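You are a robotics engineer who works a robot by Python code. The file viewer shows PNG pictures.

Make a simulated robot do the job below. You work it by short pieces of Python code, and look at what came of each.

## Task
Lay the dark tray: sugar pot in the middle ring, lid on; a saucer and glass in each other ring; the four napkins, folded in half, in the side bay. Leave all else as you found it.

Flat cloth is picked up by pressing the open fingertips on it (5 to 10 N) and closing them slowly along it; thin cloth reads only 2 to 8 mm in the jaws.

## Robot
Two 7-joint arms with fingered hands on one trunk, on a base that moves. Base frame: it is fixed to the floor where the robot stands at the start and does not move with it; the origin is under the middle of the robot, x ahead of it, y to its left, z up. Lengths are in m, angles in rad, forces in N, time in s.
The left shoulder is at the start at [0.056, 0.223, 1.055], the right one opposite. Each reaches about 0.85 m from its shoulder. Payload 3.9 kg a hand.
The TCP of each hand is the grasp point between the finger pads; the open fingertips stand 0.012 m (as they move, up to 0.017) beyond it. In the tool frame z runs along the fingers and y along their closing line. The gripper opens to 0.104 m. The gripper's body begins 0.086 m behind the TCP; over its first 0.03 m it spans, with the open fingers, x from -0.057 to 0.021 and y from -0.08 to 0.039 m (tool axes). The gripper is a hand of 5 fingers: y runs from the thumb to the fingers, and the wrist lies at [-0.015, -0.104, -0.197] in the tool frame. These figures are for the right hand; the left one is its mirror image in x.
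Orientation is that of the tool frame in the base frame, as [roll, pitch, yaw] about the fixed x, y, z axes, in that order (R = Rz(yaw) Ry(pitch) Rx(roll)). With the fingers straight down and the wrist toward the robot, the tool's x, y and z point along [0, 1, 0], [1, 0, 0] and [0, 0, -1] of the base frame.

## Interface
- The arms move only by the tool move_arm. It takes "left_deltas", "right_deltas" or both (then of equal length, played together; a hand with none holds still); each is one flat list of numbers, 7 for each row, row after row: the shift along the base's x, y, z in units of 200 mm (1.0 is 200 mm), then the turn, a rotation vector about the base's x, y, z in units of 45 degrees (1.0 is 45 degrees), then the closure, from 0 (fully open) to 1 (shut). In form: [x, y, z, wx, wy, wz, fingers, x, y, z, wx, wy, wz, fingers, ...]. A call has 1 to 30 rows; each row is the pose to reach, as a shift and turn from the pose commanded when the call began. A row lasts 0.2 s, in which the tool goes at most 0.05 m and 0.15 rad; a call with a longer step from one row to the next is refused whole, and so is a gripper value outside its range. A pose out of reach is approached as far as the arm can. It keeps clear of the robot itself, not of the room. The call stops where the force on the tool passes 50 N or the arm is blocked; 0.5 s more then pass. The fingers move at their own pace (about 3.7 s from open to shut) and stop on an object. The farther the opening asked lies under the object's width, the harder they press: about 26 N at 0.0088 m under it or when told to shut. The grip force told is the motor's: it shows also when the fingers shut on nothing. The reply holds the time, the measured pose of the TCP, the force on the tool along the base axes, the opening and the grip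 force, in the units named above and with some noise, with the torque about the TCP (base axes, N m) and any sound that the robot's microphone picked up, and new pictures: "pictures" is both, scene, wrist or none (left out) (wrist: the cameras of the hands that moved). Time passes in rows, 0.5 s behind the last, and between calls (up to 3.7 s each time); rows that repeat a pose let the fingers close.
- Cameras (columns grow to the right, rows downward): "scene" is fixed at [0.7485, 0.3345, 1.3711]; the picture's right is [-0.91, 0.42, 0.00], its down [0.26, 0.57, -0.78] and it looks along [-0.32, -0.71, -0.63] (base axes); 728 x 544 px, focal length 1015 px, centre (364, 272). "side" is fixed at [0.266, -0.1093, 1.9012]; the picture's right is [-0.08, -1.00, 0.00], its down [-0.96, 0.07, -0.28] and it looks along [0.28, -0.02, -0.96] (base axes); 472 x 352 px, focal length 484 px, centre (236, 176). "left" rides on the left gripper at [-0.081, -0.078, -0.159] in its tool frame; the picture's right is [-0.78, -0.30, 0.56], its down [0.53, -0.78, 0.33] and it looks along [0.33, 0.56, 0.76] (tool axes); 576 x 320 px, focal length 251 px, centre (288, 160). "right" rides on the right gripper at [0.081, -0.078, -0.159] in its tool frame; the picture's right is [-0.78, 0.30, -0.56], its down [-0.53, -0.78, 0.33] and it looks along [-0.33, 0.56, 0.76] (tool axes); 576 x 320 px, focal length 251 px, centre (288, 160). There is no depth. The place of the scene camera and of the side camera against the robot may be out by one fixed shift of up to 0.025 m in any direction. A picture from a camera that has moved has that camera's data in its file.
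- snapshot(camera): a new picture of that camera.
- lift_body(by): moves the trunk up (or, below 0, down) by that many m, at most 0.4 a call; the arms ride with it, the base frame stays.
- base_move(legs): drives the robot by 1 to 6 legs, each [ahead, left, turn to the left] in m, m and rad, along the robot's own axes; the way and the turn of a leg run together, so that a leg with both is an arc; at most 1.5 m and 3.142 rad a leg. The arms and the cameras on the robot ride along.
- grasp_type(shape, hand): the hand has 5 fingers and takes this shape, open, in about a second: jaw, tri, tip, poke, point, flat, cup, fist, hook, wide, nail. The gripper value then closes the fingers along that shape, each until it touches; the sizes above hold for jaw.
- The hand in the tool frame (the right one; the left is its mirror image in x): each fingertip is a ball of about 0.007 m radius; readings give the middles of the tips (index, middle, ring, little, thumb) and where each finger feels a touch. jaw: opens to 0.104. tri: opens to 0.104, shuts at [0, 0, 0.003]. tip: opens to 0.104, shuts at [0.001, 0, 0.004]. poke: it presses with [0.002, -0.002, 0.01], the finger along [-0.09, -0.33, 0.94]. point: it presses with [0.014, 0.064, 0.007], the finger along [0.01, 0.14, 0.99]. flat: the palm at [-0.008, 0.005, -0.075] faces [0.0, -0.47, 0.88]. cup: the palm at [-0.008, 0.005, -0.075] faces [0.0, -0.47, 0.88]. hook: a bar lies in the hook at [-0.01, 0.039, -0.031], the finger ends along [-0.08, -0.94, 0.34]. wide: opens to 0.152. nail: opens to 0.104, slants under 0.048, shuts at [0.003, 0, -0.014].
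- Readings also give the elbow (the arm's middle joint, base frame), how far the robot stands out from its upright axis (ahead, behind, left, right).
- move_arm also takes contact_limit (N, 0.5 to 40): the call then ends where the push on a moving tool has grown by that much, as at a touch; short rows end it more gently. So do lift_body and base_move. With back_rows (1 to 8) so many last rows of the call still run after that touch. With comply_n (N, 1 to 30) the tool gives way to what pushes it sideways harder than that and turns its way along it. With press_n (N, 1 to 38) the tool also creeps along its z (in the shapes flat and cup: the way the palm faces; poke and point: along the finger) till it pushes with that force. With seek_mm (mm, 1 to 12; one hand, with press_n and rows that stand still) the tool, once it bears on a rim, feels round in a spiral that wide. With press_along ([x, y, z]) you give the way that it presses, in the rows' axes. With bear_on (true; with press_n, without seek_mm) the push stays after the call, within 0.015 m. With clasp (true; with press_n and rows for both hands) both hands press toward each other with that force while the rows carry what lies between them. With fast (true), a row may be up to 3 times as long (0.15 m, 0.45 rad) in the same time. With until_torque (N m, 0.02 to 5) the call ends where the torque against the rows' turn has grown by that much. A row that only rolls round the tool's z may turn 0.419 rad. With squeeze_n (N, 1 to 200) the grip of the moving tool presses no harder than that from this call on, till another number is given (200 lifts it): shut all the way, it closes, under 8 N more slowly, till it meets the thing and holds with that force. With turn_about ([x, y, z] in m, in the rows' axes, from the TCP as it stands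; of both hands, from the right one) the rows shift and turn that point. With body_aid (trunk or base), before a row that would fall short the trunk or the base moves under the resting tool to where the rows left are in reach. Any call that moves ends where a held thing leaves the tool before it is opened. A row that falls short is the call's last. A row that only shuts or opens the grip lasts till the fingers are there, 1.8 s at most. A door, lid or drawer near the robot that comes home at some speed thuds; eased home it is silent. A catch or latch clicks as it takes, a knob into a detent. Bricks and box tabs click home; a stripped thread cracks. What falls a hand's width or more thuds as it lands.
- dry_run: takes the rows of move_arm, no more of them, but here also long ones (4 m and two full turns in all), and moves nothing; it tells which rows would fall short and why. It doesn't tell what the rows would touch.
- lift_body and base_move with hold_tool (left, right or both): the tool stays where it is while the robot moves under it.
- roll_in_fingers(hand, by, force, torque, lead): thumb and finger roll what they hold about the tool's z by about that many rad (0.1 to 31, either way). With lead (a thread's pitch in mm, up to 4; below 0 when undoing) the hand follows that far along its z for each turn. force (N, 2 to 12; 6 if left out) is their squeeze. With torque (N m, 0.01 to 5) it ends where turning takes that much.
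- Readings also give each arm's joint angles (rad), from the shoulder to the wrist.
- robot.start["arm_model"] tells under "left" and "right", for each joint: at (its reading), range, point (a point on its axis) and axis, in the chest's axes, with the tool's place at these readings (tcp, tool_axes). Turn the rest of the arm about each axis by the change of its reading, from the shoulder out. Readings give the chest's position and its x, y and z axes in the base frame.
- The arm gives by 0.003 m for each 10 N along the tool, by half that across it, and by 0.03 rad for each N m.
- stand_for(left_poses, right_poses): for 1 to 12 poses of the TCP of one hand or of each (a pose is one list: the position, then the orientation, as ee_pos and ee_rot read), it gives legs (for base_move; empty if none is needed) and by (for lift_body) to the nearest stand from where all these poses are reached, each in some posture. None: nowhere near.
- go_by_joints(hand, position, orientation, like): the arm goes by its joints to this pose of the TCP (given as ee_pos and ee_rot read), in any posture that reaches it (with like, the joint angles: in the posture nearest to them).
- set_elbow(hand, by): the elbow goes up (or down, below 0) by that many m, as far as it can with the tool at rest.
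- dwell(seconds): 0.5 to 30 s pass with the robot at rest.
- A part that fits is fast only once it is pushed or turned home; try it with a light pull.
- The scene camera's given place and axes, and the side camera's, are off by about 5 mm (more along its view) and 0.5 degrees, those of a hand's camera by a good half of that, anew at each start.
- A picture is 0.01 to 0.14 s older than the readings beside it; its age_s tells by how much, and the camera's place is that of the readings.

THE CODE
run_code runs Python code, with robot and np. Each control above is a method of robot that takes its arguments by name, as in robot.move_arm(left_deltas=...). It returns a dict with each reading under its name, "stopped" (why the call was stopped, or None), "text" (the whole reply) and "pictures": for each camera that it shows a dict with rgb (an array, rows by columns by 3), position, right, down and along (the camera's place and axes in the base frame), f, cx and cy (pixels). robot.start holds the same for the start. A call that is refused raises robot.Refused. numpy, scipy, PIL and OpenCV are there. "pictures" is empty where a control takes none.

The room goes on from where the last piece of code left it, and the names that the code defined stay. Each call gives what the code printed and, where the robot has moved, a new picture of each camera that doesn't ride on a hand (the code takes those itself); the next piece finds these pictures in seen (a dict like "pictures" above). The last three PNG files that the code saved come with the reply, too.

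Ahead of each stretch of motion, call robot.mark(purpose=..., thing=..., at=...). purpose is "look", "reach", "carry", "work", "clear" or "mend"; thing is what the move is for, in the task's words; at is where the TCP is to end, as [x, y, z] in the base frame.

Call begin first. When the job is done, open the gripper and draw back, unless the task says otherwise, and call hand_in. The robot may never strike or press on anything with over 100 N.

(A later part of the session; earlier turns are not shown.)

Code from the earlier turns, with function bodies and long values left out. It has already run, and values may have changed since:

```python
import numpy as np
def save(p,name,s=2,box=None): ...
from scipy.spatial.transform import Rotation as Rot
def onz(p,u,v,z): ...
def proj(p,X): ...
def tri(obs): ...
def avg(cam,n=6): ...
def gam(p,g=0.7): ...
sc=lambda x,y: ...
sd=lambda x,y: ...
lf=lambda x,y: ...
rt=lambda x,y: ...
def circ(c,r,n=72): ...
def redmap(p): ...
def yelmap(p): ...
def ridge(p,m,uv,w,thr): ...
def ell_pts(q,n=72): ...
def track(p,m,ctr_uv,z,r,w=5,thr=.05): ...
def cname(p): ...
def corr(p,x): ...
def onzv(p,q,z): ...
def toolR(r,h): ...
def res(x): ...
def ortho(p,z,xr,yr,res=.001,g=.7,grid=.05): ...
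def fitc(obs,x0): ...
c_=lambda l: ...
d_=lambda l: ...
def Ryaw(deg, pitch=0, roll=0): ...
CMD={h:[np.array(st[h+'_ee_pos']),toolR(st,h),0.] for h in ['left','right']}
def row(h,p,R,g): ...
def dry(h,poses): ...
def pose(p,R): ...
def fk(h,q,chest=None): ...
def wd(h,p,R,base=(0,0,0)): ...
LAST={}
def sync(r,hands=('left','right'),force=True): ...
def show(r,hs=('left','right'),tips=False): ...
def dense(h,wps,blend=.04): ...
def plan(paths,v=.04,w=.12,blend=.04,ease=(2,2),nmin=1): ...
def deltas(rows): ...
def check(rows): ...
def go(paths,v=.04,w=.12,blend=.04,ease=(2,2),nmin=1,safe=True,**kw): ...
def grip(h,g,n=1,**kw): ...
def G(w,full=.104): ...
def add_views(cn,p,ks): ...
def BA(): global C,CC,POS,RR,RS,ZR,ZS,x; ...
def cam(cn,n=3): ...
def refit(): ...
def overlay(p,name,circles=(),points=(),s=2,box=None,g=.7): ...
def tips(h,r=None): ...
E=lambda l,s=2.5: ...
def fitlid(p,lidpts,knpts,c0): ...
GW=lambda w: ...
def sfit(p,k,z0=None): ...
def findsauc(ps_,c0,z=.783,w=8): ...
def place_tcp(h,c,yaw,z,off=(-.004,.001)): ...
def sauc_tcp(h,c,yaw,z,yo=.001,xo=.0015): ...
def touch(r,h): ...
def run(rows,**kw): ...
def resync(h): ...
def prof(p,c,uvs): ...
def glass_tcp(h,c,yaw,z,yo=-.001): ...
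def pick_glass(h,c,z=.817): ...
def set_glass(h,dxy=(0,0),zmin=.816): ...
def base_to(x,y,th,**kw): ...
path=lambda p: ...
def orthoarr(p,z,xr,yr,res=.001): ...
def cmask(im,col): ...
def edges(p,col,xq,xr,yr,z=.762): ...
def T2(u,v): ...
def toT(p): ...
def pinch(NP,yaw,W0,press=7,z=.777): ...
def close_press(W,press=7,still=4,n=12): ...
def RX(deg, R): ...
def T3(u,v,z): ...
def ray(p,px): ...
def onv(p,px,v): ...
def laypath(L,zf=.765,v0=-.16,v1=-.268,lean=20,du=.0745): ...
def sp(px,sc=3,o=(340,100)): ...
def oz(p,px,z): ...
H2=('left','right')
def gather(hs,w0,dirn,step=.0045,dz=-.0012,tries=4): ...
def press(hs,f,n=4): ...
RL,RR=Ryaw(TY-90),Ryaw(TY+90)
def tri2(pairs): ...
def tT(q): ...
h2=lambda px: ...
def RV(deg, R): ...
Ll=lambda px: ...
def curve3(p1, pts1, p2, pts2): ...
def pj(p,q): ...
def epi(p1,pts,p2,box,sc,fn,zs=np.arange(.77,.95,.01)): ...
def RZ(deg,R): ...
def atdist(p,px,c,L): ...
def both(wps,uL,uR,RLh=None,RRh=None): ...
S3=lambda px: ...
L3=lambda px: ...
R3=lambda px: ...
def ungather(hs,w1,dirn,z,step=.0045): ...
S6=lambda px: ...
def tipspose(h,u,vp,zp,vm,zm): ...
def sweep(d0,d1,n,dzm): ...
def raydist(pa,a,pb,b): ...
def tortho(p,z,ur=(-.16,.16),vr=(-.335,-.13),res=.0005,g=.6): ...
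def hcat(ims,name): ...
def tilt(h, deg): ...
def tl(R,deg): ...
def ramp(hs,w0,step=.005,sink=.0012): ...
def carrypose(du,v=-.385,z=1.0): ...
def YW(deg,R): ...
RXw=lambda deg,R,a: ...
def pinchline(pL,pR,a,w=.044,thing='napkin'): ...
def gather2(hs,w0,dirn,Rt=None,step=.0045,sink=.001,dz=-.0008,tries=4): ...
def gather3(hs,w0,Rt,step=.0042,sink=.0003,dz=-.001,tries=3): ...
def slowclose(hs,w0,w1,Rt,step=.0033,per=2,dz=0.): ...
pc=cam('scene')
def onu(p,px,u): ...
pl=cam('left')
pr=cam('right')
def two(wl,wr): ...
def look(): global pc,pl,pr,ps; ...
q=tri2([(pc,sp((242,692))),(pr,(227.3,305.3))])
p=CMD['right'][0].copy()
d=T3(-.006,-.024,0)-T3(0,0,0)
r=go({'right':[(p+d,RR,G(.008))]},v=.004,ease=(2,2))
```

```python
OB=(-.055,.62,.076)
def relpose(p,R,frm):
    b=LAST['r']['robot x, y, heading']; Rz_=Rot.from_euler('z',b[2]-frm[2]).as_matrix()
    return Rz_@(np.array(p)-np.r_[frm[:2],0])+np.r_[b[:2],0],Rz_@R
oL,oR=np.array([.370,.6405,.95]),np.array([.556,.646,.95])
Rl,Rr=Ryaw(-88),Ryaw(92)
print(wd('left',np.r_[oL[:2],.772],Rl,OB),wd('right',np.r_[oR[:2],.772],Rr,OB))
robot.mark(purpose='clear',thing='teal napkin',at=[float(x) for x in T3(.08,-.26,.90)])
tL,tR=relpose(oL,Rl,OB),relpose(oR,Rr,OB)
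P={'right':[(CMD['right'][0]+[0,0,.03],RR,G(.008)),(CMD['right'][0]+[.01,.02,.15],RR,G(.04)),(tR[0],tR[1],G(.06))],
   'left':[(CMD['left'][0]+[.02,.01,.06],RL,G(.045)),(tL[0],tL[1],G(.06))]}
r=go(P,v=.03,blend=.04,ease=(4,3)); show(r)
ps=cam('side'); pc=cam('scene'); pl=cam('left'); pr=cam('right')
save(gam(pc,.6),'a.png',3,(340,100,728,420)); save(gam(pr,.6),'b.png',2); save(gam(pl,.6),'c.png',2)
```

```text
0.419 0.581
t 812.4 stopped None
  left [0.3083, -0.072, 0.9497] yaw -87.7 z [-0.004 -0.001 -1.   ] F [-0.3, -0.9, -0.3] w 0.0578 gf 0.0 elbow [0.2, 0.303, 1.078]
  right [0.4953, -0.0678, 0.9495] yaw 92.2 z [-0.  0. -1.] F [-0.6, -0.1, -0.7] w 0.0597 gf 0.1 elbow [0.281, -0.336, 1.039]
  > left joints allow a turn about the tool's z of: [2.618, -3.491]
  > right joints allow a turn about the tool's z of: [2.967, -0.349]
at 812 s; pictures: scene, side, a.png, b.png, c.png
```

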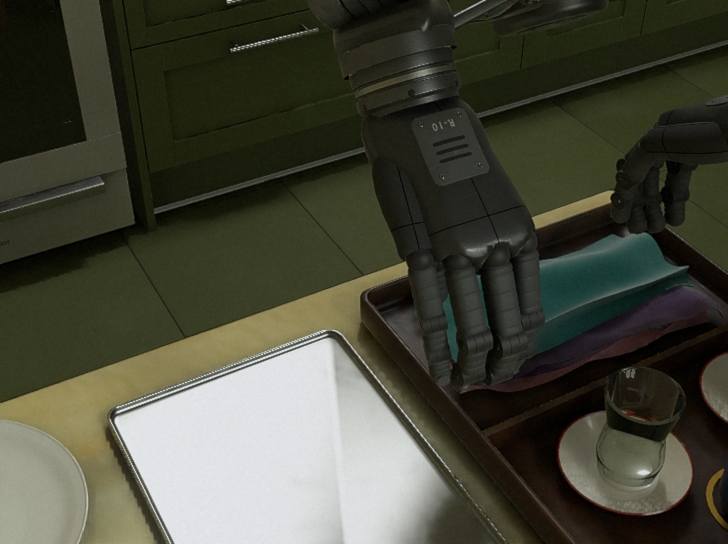

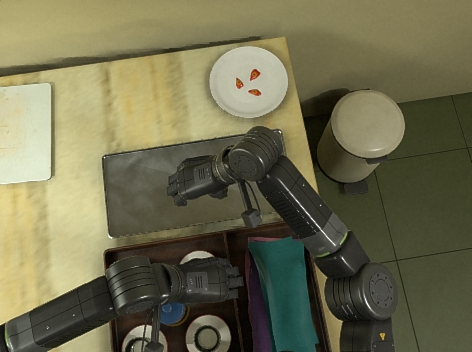

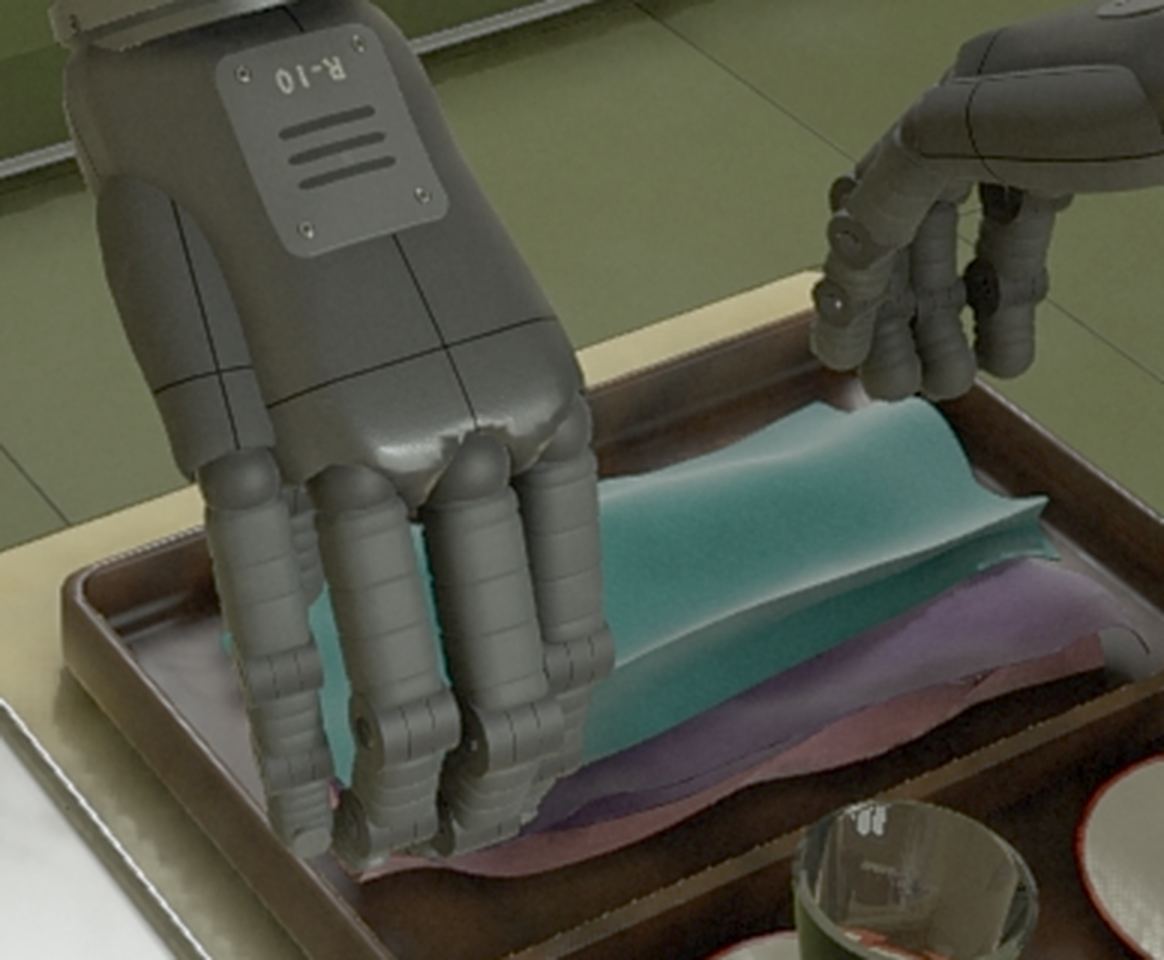

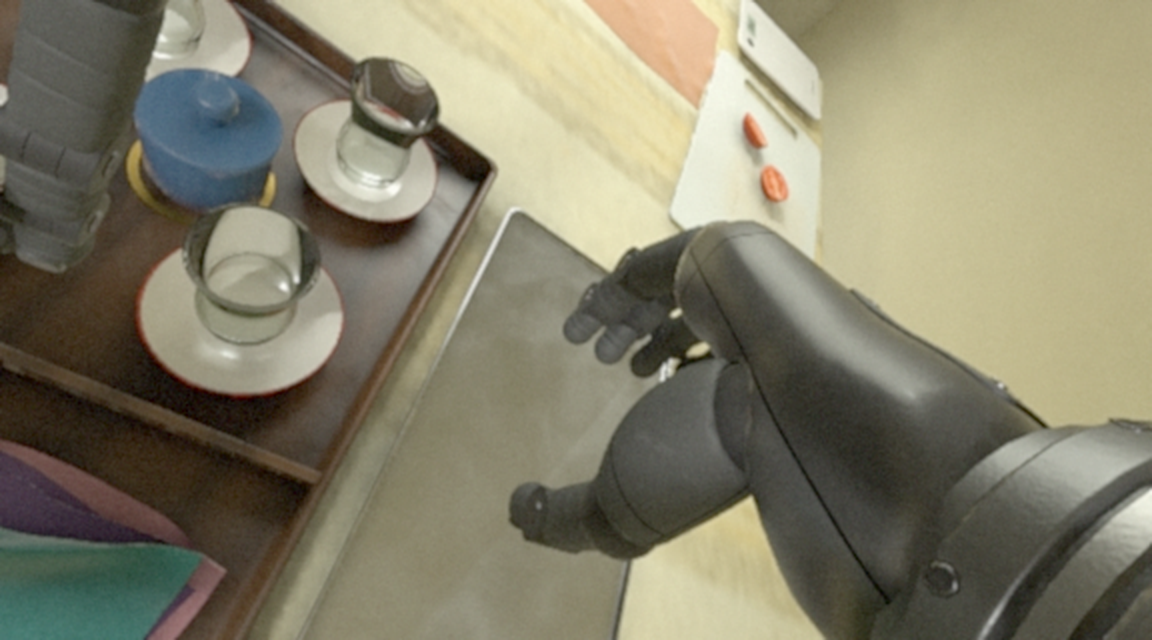

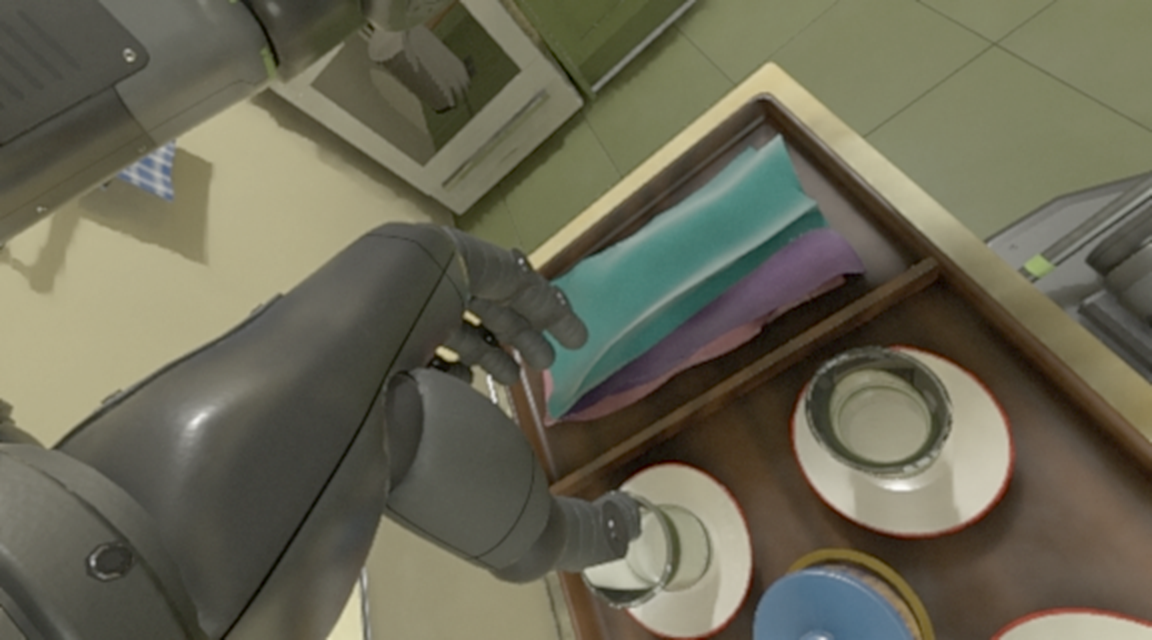

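```python
def fakecam(h,p,R):
    s=1 if h=='right' else -1
    pos=np.array(p)+R@np.array([s*.081,-.078,-.159])
    if h=='right': ri,dn,al=[-0.78,0.30,-0.56],[-0.53,-0.78,0.33],[-0.33,0.56,0.76]
    else: ri,dn,al=[-0.78,-0.30,0.56],[0.53,-0.78,0.33],[0.33,0.56,0.76]
    return dict(position=pos,right=R@np.array(ri),down=R@np.array(dn),along=R@np.array(al),f=251,cx=288,cy=160)
fc=fakecam('right',[.2884,.5652,.9208],Ryaw(91.9))
for px in ((443,0),(708,220),(328,0),(190,118)): print(px,oz(fc,np.array(px)/2,.762).round(3))
fl=fakecam('left',[.102,.562,.9195],Ryaw(-86.8))
for px in ((663,203),(612,130)): print('leg',px,oz(fl,np.array(px)/2,0).round(3))
fl=fakecam('left',[.1005,.5698,.8225],Ryaw(-89.9))
for px in ((628,190),(770,400),(800,215),(1000,520)): print('leg/base',px,oz(fl,np.array(px)/2,0).round(3),oz(fl,np.array(px)/2,.25).round(3))
print(LAST['r']['text'])
```

```text
(443, 0) [0.098 0.926 0.762]
(708, 220) [0.444 0.954 0.762]
(328, 0) [0.047 0.829 0.762]
(190, 118) [0.059 0.673 0.762]
leg (663, 203) [ 0.168 -0.311  0.   ]
leg (612, 130) [ 0.208 -0.688  0.   ]
leg/base (628, 190) [ 0.171 -0.331 -0.   ] [ 0.132 -0.082  0.25 ]
leg/base (770, 400) [0.128 0.343 0.   ] [0.1  0.42 0.25]
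leg/base (800, 215) [-0.114  0.033  0.   ] [-0.08   0.189  0.25 ]
leg/base (1000, 520) [-0.065  0.65  -0.   ] [-0.044  0.65   0.25 ]
t: 812.4
left_ee_pos: [0.3083, -0.072, 0.9497]
left_ee_rot: [-3.142, 0.004, 0.04]
left_ft_force: [-0.3, -0.9, -0.3]
left_torque: [0.1, -0.05, 0.0]
left_grip_width: 0.0578
left_gripper_force: 0.0
left_shape: jaw
left_fingertips: [[-0.0056, 0.036, 0.0046], [0.0114, 0.0372, 0.0037], [0.028, 0.0369, 0.0006], [0.0429, 0.0381, -0.0128], [0.0001, -0.0375, 0.0039]]
left_joint angles: [1.785, 0.531, -1.351, 1.82, 1.874, -1.182, -0.316]
left_elbow: [0.2, 0.303, 1.078]
right_ee_pos: [0.4953, -0.0678, 0.9495]
right_ee_rot: [-3.142, 0.0, -3.103]
right_ft_force: [-0.6, -0.1, -0.7]
right_torque: [0.03, -0.08, -0.03]
right_grip_width: 0.0597
right_gripper_force: 0.1
right_shape: jaw
right_fingertips: [[0.0062, 0.0359, 0.0041], [-0.0107, 0.0368, 0.0044], [-0.0277, 0.0366, -0.0003], [-0.0425, 0.0392, -0.0123], [0.0003, -0.0374, 0.0026]]
right_joint angles: [1.637, 0.199, -0.962, 0.929, 1.616, -1.548, -0.827]
right_elbow: [0.281, -0.336, 1.039]
left joints allow a turn about the tool's z of: [2.618, -3.491]
right joints allow a turn about the tool's z of: [2.967, -0.349]
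trunk travel left (down, up): [-0.18, 0.211]
robot x, y, heading: [-0.1164, -0.0938, 0.077]
stands out: [0.68, 0.42, 0.44, 0.35]
chest position: [-0.0991, -0.0924, 1.0629]
chest axes: [[0.9841, 0.0754, -0.1609], [-0.0764, 0.9971, -0.0002], [0.1605, 0.0125, 0.987]]
at 812 s; pictures: none, as the robot has not moved
```

```python
OB=(-.05,.55,.076)
print(wd('left',np.r_[oL[:2],.772],Rl,OB),wd('right',np.r_[oR[:2],.772],Rr,OB))
def ee(R): return list(Rot.from_matrix(R).as_euler('xyz'))
try:
    s=robot.stand_for(left_poses=[[*oL[:2],.772]+ee(Rl)],right_poses=[[*oR[:2],.772]+ee(Rr)]); print(s['text'] if isinstance(s,dict) else s)
except Exception as e: print(e)
```

```text
0.403 0.597
legs: [[0.15, 0.675, 0.0], [0.0, 0.0, 0.262]]
by: 0.0
at 812 s; pictures: scene, side
```

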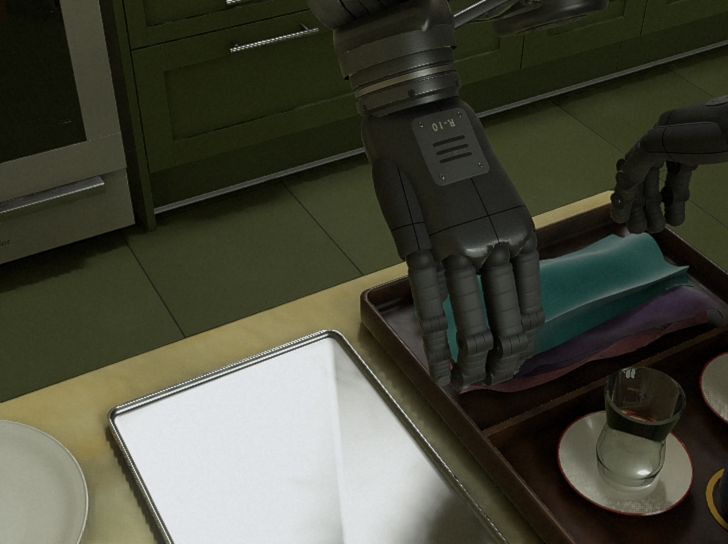

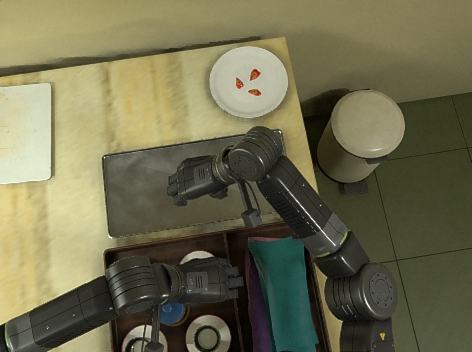

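```python
robot.mark(purpose='reach',thing='orange napkin',at=[.556,.646,.772])
OB=(-.055,.55,.2)
r=base_to(*OB); show(r)
pl=cam('left'); pr=cam('right')
save(gam(pl,.7),'a.png',2); save(gam(pr,.7),'b.png',2)
hcat([ortho(pl,.762,(.30,.68),(.47,.82),.0006),ortho(pr,.762,(.30,.68),(.47,.82),.0006)],'c.png')
```

```text
base [-0.0488, 0.5442, 0.194] None
t 816.1 stopped None
  left [0.3704, 0.6123, 0.9498] yaw -81.1 z [-0.002  0.    -1.   ] F [0.0, -0.8, -0.6] w 0.0578 gf 0.1 elbow [0.219, 0.973, 1.078]
  right [0.555, 0.6376, 0.9499] yaw 98.8 z [-0.     0.002 -1.   ] F [-0.1, 0.3, -1.1] w 0.0597 gf 0.0 elbow [0.373, 0.347, 1.039]
at 816 s; pictures: scene, side, a.png, b.png, c.png
```

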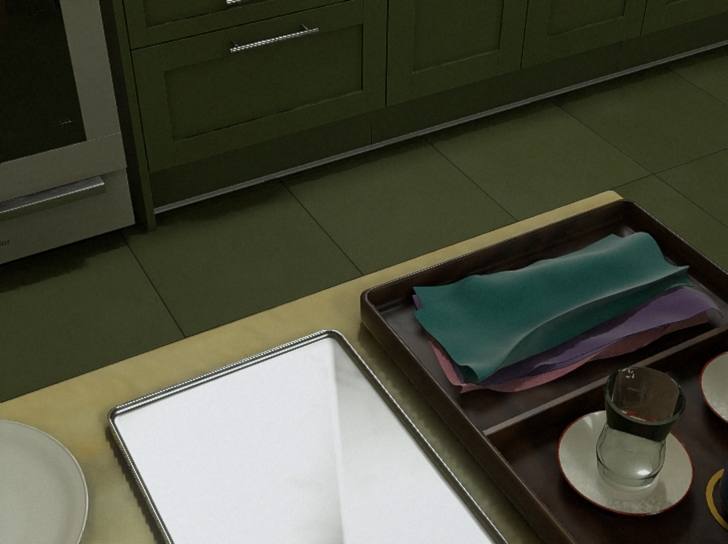

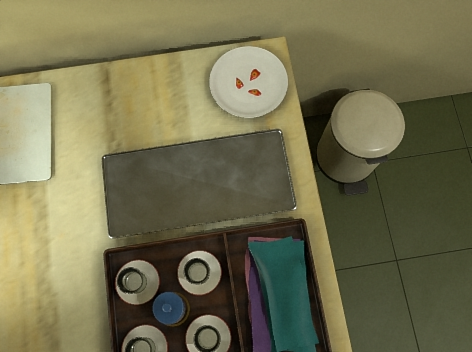

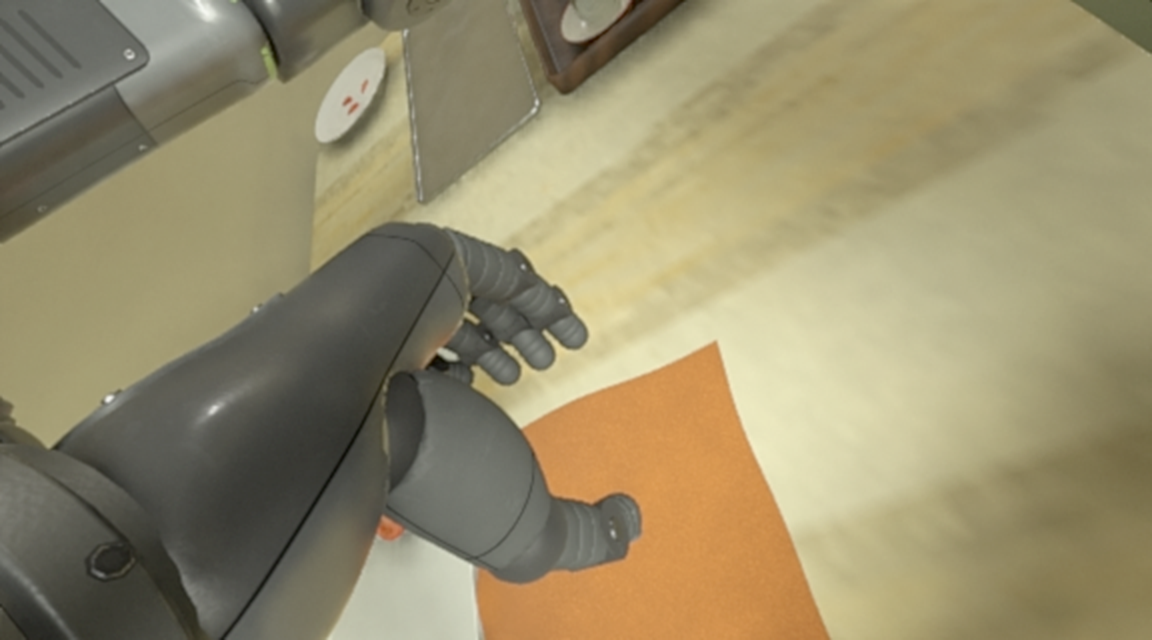

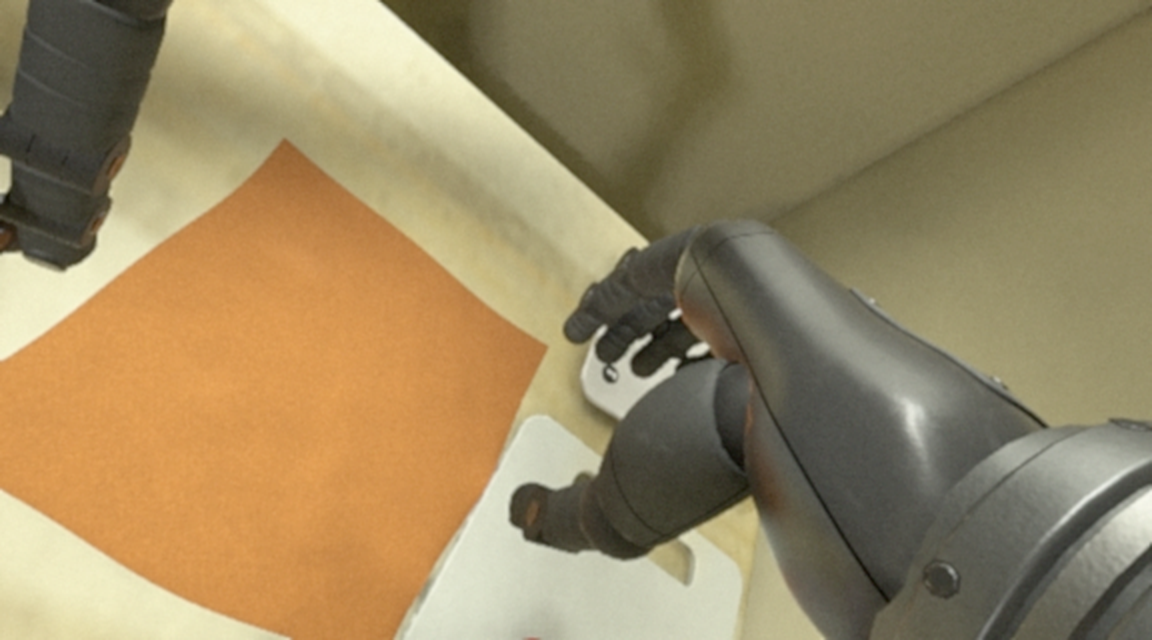

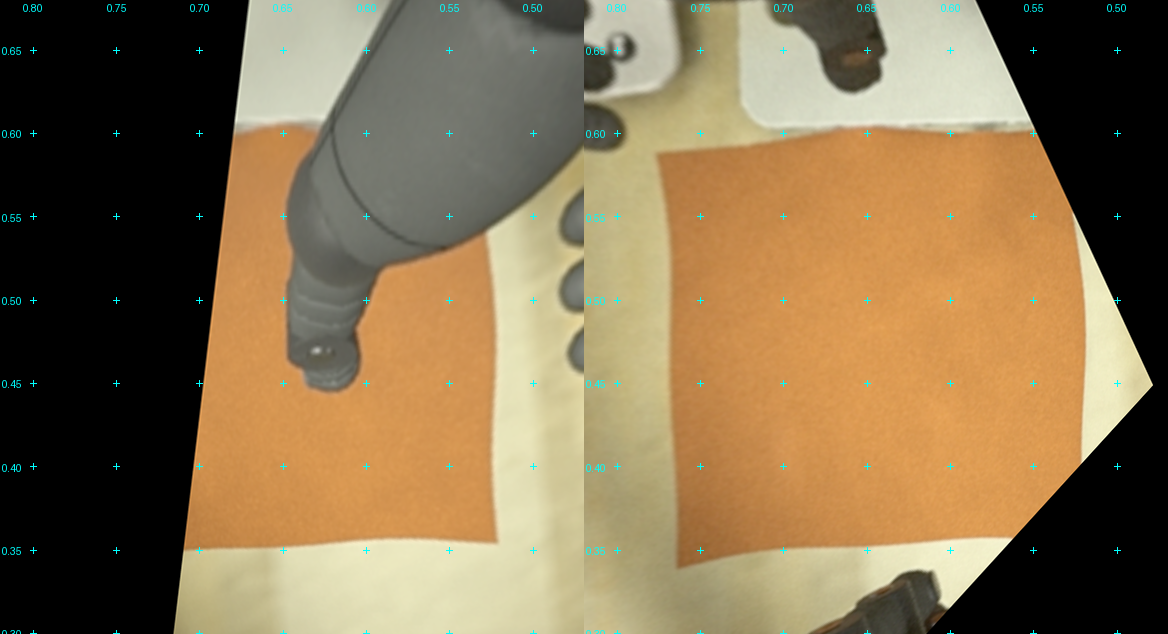

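```python
for h in H2: resync(h)
w=.033; a=1.6
Rl,Rr=tl(Ryaw(a-90),0),tl(Ryaw(a+90),.4)
A={'left':np.array([.376,.643,.82]),'right':np.array([.563,.651,.82])}
r=go({h:[(A[h],R,G(w))] for h,R in (('left',Rl),('right',Rr))},v=.03,ease=(2,3)); show(r,tips=True); print([(r[h+'_torque']) for h in H2])
pl=cam('left'); pr=cam('right')
hcat([ortho(pl,.762,(.30,.68),(.47,.82),.0006),ortho(pr,.762,(.30,.68),(.47,.82),.0006)],'c.png')
edges(pr,'orange',[.37,.39,.42,.5,.55,.565],(.30,.68),(.47,.82)); edges(pl,'orange',[.36,.375,.39],(.30,.68),(.47,.82))
```

```text
t 817.9 stopped None
  left [0.3752, 0.6434, 0.8198] yaw -88.4 z [-0.002  0.    -1.   ] F [-0.1, -0.8, -0.4] w 0.0327 gf 0.1 elbow [0.202, 0.988, 1.005]
   tips [[-0.0055, 0.0208, 0.004], [0.0107, 0.0251, 0.0038], [0.0278, 0.0235, 0.0001], [0.0428, 0.026, -0.012], [0.0, -0.0212, 0.0034]]
  right [0.563, 0.6516, 0.8194] yaw 91.7 z [-0.004 -0.009 -1.   ] F [-0.4, 0.0, -1.4] w 0.0308 gf 0.1 elbow [0.362, 0.344, 0.967]
   tips [[0.0058, 0.0204, 0.0046], [-0.0114, 0.0232, 0.0031], [-0.0284, 0.024, 0.0005], [-0.0418, 0.0265, -0.0119], [0.0002, -0.0188, 0.0018]]
  > left joints allow a turn about the tool's z of: [2.618, -3.142]
  > right joints allow a turn about the tool's z of: [2.793, -0.349]
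[[0.08, -0.02, -0.01], [0.06, -0.05, -0.03]]
   0.37 0.673 0.763 0.718
   0.39 0.607 0.763 0.685
   0.42 0.572 0.765 0.6685
   0.5 0.545 0.767 0.656
   0.55 0.561 0.769 0.665
   0.565 0.566 0.771 0.6685
   0.36 0.524 0.727 0.6255
   0.375 0.526 0.723 0.6245
   0.39 0.527 0.719 0.623
at 818 s; pictures: scene, side, c.png
```

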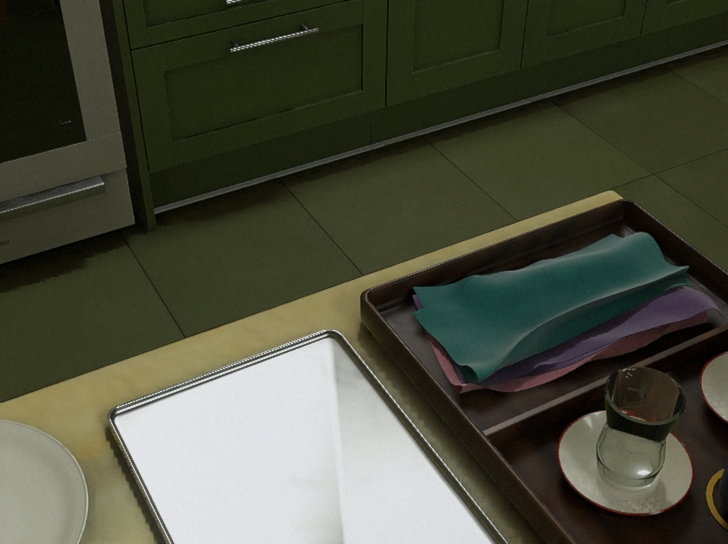

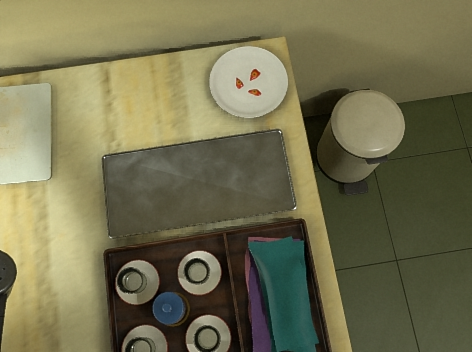

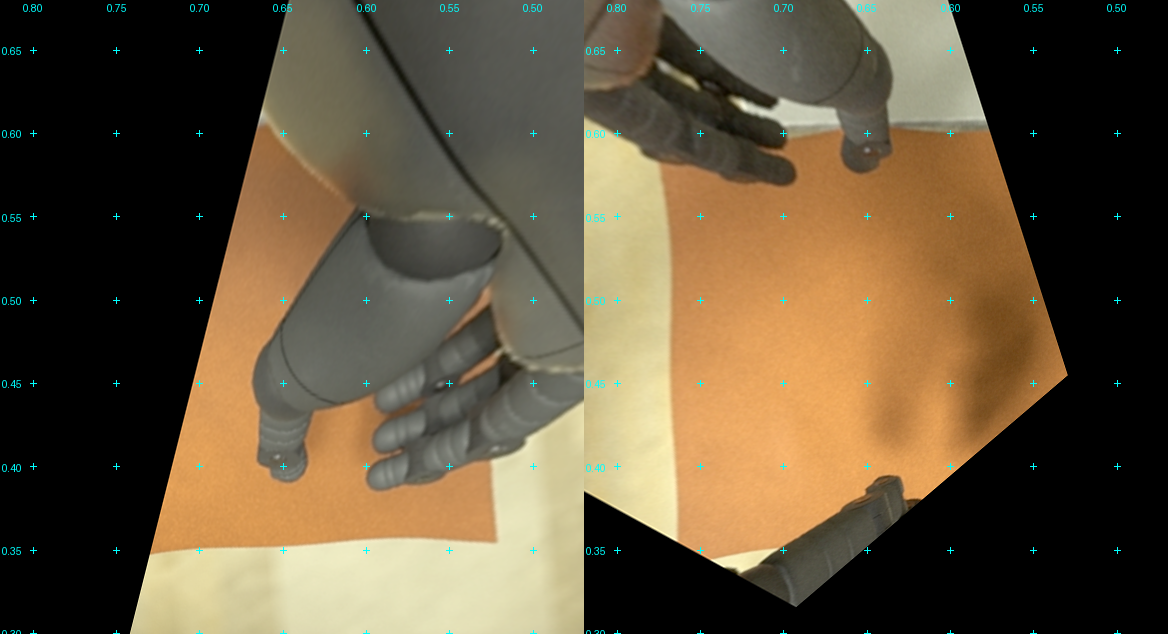

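```python
Rl,Rr=tl(Ryaw(a-90),-.1),tl(Ryaw(a+90),-.6)
A={'left':np.array([.376,.643,.7742]),'right':np.array([.563,.651,.7742])}
r=go({h:[(A[h],R,G(w))] for h,R in (('left',Rl),('right',Rr))},v=.02,ease=(2,4)); print([(r[h+'_torque'],r[h+'_ft_force']) for h in H2])
r=press(H2,6,4); print([(r[h+'_torque'],r[h+'_grip_width']) for h in H2]); show(r,tips=True)
```

```text
[([0.08, -0.02, 0.0], [-0.1, -0.8, -0.3]), ([0.02, -0.05, -0.02], [-0.4, 0.2, -0.9])]
press None [([0.3756, 0.6431, 0.7718], [1.1, -0.1, 6.8]), ([0.5629, 0.6522, 0.772], [-0.7, -0.2, 8.3])]
[([0.09, 0.04, 0.0], 0.0342), ([-0.24, -0.02, -0.02], 0.0338)]
t 820.3 stopped None
  left [0.3756, 0.6431, 0.7718] yaw -88.3 z [ 0.    -0.006 -1.   ] F [1.1, -0.1, 6.8] w 0.0342 gf 0.2 elbow [0.197, 0.985, 0.979]
   tips [[-0.0062, 0.0231, 0.0038], [0.0116, 0.0241, 0.0043], [0.0278, 0.0235, 0.0001], [0.0428, 0.026, -0.012], [-0.0002, -0.0252, 0.0029]]
  right [0.5629, 0.6522, 0.772] yaw 91.7 z [ 0.003  0.006 -1.   ] F [-0.7, -0.2, 8.3] w 0.0338 gf 0.0 elbow [0.355, 0.345, 0.946]
   tips [[0.0067, 0.0226, 0.004], [-0.0107, 0.0239, 0.0038], [-0.0284, 0.024, 0.0005], [-0.0418, 0.0265, -0.0119], [0.0003, -0.0243, 0.0032]]
  > left_mean force: [0.76, -0.42, 4.54]
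  > left_touch: [-, -, -, -, [-0.0025, -0.0276, 0.0115]]
  > right_mean force: [-0.48, -0.06, 5.03]
  > right_touch: [-, -, -, -, [0.0038, -0.0281, 0.0123]]
  > left joints allow a turn about the tool's z of: [2.618, -3.142]
  > right joints allow a turn about the tool's z of: [2.793, -0.349]
at 820 s; pictures: scene, side
```

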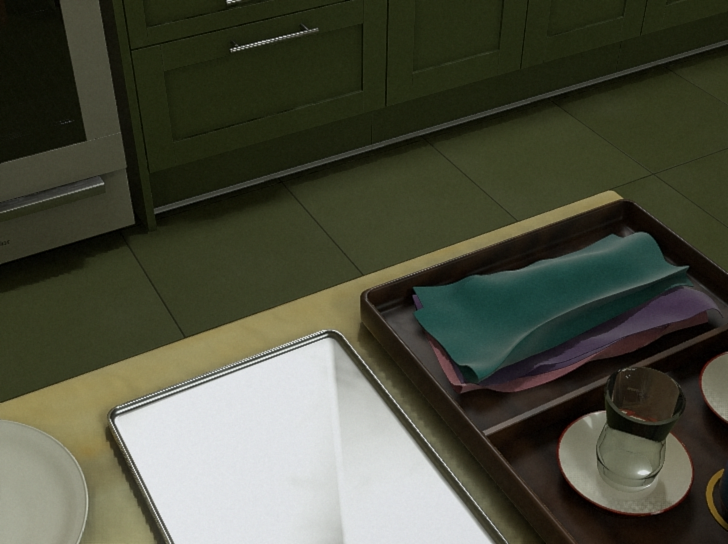

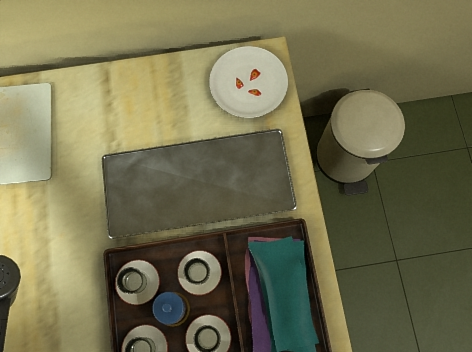

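```python
robot.mark(purpose='work',thing='orange napkin',at=[.563,.651,.772])
tgt={'left':tl(Ryaw(a-90),-.2),'right':tl(Ryaw(a+90),.35)}
r=run({h:[(CMD[h][0],tgt[h],CMD[h][2])]*3 for h in H2},press_n=6)
print([(r[h+'_torque'],r[h+'_ft_force'],r[h+'_ee_pos']) for h in H2]); show(r,tips=True)
```

```text
[([0.19, -0.01, -0.01], [0.1, 0.5, 6.9], [0.3759, 0.6435, 0.7723]), ([-0.19, -0.02, -0.02], [-0.6, 0.1, 6.6], [0.5629, 0.6521, 0.7723])]
t 821.1 stopped None
  left [0.3759, 0.6435, 0.7723] yaw -88.3 z [ 0.002 -0.006 -1.   ] F [0.1, 0.5, 6.9] w 0.0312 gf 0.0 elbow [0.197, 0.986, 0.979]
   tips [[-0.0062, 0.0231, 0.0038], [0.0116, 0.0241, 0.0043], [0.0278, 0.0235, 0.0001], [0.0428, 0.026, -0.012], [-0.0006, -0.0242, 0.0033]]
  right [0.5629, 0.6521, 0.7723] yaw 91.7 z [ 0.002 -0.004 -1.   ] F [-0.6, 0.1, 6.6] w 0.0319 gf 0.1 elbow [0.355, 0.346, 0.947]
   tips [[0.0067, 0.0226, 0.004], [-0.0107, 0.0239, 0.0038], [-0.0284, 0.024, 0.0005], [-0.0418, 0.0265, -0.0119], [0.0003, -0.0243, 0.0032]]
  > left_mean force: [0.03, 0.15, 6.83]
  > left_touch: [-, -, -, -, [-0.0039, -0.0278, 0.0118]]
  > right_mean force: [-0.38, 0.18, 5.4]
  > right_touch: [-, -, -, -, [0.0041, -0.0281, 0.0124]]
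  > left joints allow a turn about the tool's z of: [2.618, -3.142]
  > right joints allow a turn about the tool's z of: [2.793, -0.349]
at 821 s; pictures: scene, side
```

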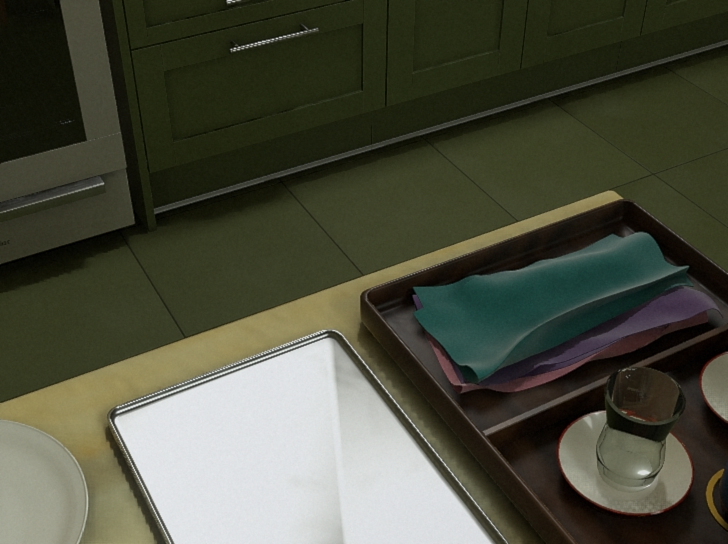

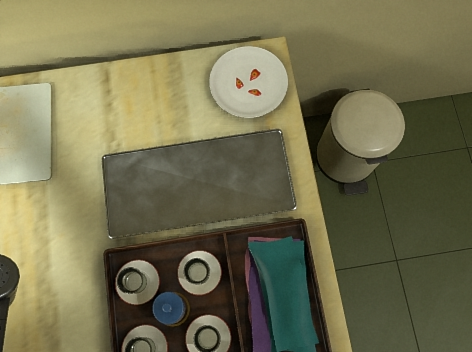

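```python
tgt={'left':tl(Ryaw(a-90),-.1),'right':tl(Ryaw(a+90),.9)}
r=run({h:[(CMD[h][0],tgt[h],CMD[h][2])]*3 for h in H2},press_n=6)
print([(r[h+'_torque'],r[h+'_ft_force'],r[h+'_ee_pos']) for h in H2]); show(r,tips=True)
```

```text
[([0.01, -0.01, -0.01], [0.4, 0.3, 4.1], [0.3757, 0.6432, 0.7717]), ([-0.05, -0.05, -0.03], [-0.6, 0.3, 5.1], [0.5628, 0.6526, 0.772])]
t 822.2 stopped None
  left [0.3757, 0.6432, 0.7717] yaw -88.3 z [ 0.002 -0.009 -1.   ] F [0.4, 0.3, 4.1] w 0.0353 gf 1.1 elbow [0.197, 0.986, 0.978]
   tips [[-0.0062, 0.0231, 0.0038], [0.0116, 0.0241, 0.0043], [0.0278, 0.0235, 0.0001], [0.0428, 0.026, -0.012], [-0.0003, -0.0249, 0.0021]]
  right [0.5628, 0.6526, 0.772] yaw 91.7 z [ 0.    -0.011 -1.   ] F [-0.6, 0.3, 5.1] w 0.0331 gf 0.0 elbow [0.356, 0.347, 0.948]
   tips [[0.0067, 0.0226, 0.004], [-0.0107, 0.0239, 0.0038], [-0.0284, 0.024, 0.0005], [-0.0418, 0.0265, -0.0119], [0.0001, -0.0245, 0.0032]]
  > left_mean force: [0.22, 0.33, 5.4]
  > left_touch: [-, -, -, -, [-0.0044, -0.0273, 0.0121]]
  > right_mean force: [-0.46, 0.15, 5.4]
  > left joints allow a turn about the tool's z of: [2.618, -3.142]
  > right joints allow a turn about the tool's z of: [2.793, -0.349]
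at 822 s; pictures: scene, side
```

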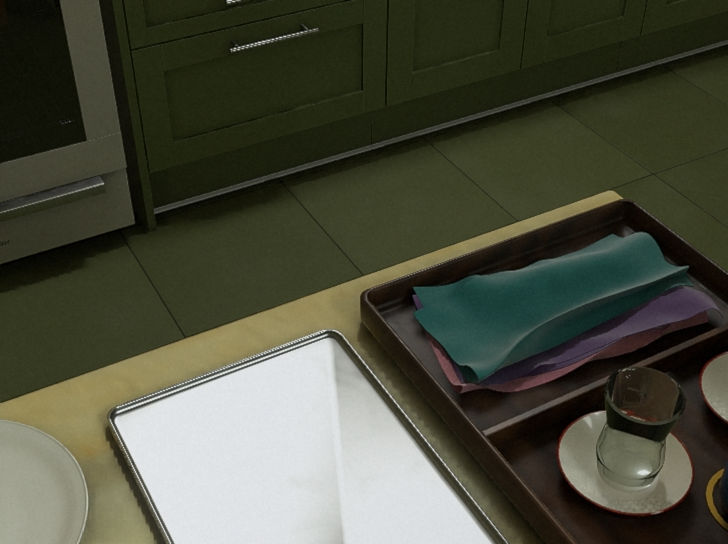

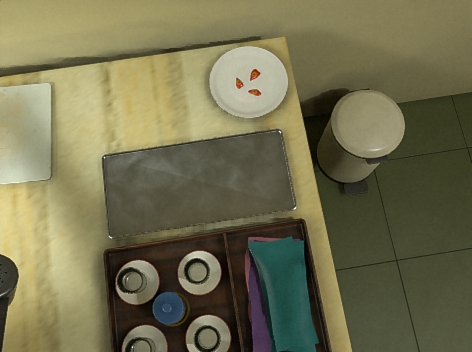

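```python
Rt={'left':tl(Ryaw(a-90),-.45),'right':tl(Ryaw(a+90),.95)}
r=slowclose(H2,.033,.0198,Rt,dz=-.0003); show(r,tips=True)
pl=cam('left'); pr=cam('right')
save(gam(pl,.9),'a.png',2); save(gam(pr,.9),'b.png',2)
hcat([ortho(pl,.762,(.30,.68),(.47,.82),.0006),ortho(pr,.762,(.30,.68),(.47,.82),.0006)],'c.png')
```

```text
close stopped in row 3 (left hand): the held thing left the tool; the commanded pose is now the measured one [(0.0262, 0.0, [0.0, 0.3, 2.0], [0.07, -0.01, -0.02]), (0.027, 0.2, [-0.6, 0.5, -0.1], [0.08, -0.05, -0.03])]
t 823.7 stopped stopped in row 3 (left hand): the held thing left the tool; the commanded pose is now the measured one
  left [0.3762, 0.644, 0.7725] yaw -88.3 z [ 0.002 -0.009 -1.   ] F [0.0, 0.3, 2.0] w 0.0262 gf 0.0 elbow [0.196, 0.986, 0.979]
   tips [[-0.0059, 0.0217, 0.0042], [0.011, 0.021, 0.0035], [0.0277, 0.0208, 0.0005], [0.043, 0.0225, -0.0126], [-0.0007, -0.0209, 0.0023]]
  right [0.5634, 0.6536, 0.7724] yaw 91.7 z [-0.002 -0.004 -1.   ] F [-0.6, 0.5, -0.1] w 0.027 gf 0.2 elbow [0.355, 0.347, 0.947]
   tips [[0.0062, 0.0187, 0.0037], [-0.0113, 0.0205, 0.0035], [-0.0279, 0.021, 0.0], [-0.0417, 0.0241, -0.0121], [-0.0001, -0.0212, 0.0035]]
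  > left joints allow a turn about the tool's z of: [2.618, -3.142]
  > right joints allow a turn about the tool's z of: [2.793, -0.349]
  > stopped in row 3 (left hand): the held thing left the tool; the commanded pose is now the measured one
at 824 s; pictures: scene, side, a.png, b.png, c.png
```

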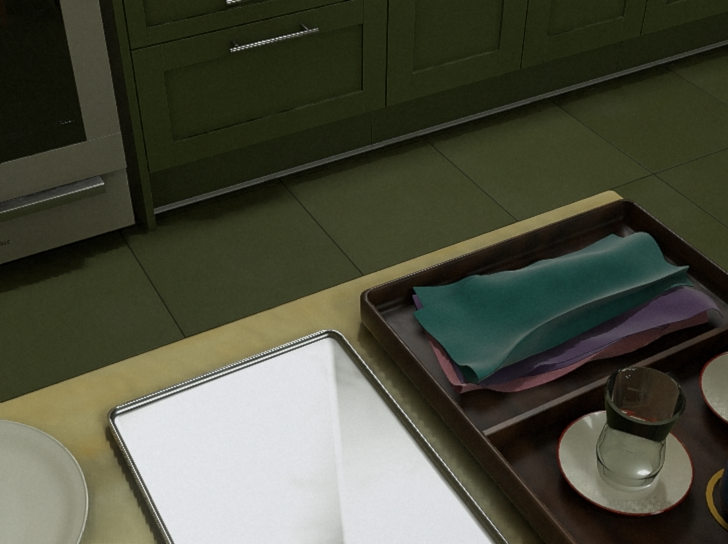

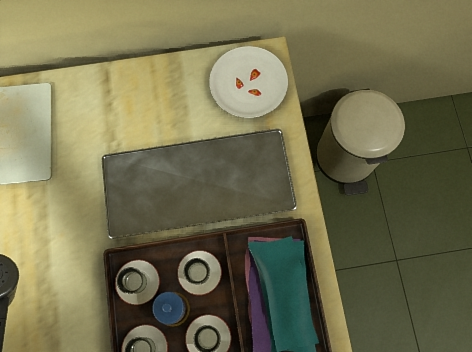

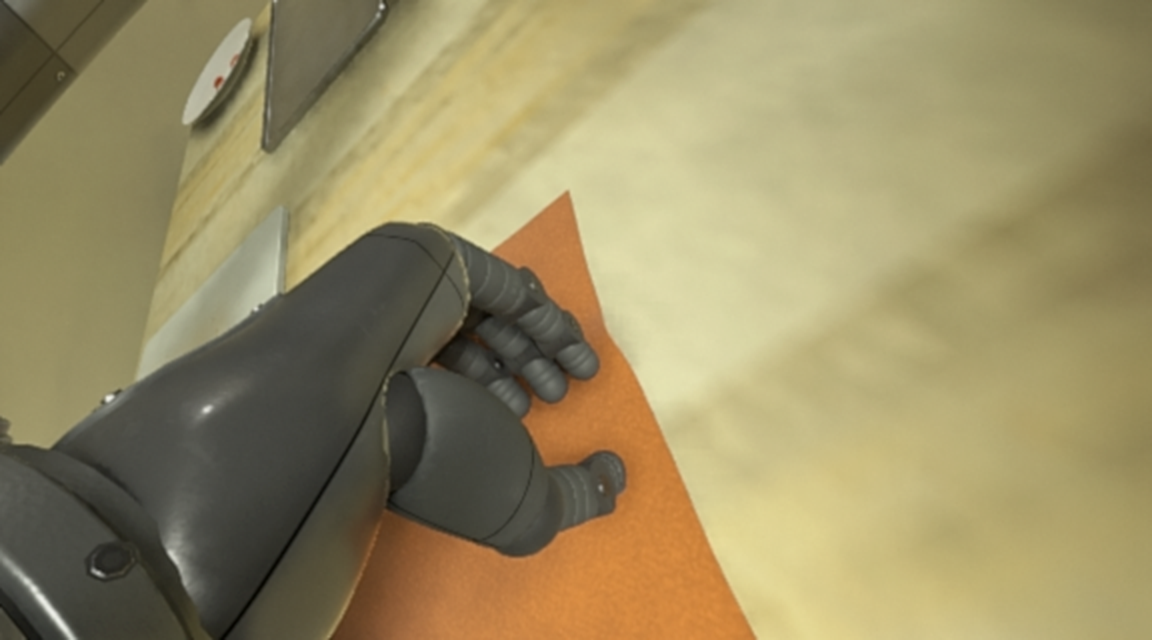

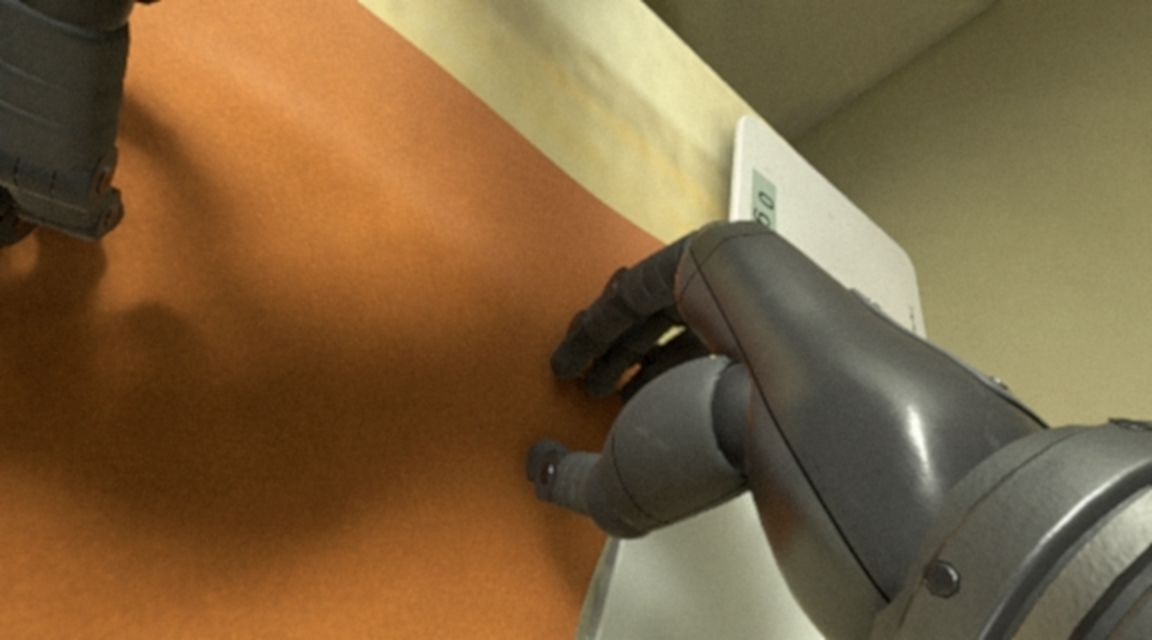

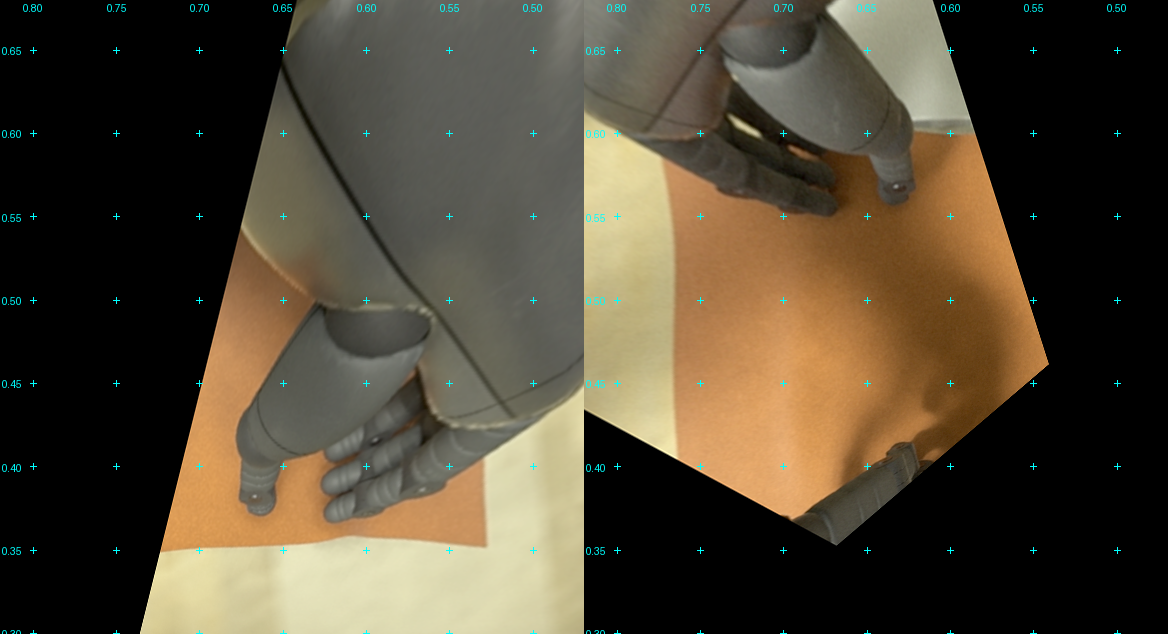

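```python
for h in H2: resync(h)
robot.mark(purpose='mend',thing='orange napkin',at=[.563,.651,.772])
w=.047
Rl,Rr=tl(Ryaw(a-90),-.3),tl(Ryaw(a+90),.8)
pL,pR=CMD['left'][0].copy(),CMD['right'][0].copy()
P={'left':[(pL+[0,0,.012],Rl,G(.027)),(np.array([.376,.646,.80]),Rl,G(w))],
   'right':[(pR+[0,0,.008],Rr,G(.027)),(np.array([.563,.651,.782]),Rr,G(w)),(np.array([.563,.651,.7738]),Rr,G(w))]}
r=go(P,v=.008,blend=.004,ease=(1,3)); print(r['right_torque'],r['right_ft_force'],r['left_torque'])
r=press(['right'],7,4); print(r['right_torque']); show(r,['right'],tips=True)
```

```text
[-0.03, -0.04, 0.01] [-0.2, 0.4, -0.7] [0.12, 0.0, -0.02]
press None [([0.5629, 0.6516, 0.7722], [-0.9, -0.7, 8.0])]
[0.28, 0.02, 0.02]
t 826.9 stopped None
  right [0.5629, 0.6516, 0.7722] yaw 91.8 z [ 0.003 -0.005 -1.   ] F [-0.9, -0.7, 8.0] w 0.0467 gf 0.0 elbow [0.355, 0.346, 0.946]
   tips [[0.0058, 0.0287, 0.0046], [-0.0107, 0.0305, 0.004], [-0.0281, 0.0314, -0.0004], [-0.0428, 0.0335, -0.0115], [-0.0004, -0.0314, 0.003]]
  > left_mean force: [0.2, -1.0, -0.43]
  > right_mean force: [-1.04, -0.02, 5.07]
  > right joints allow a turn about the tool's z of: [2.793, -0.349]
at 827 s; pictures: scene, side
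```

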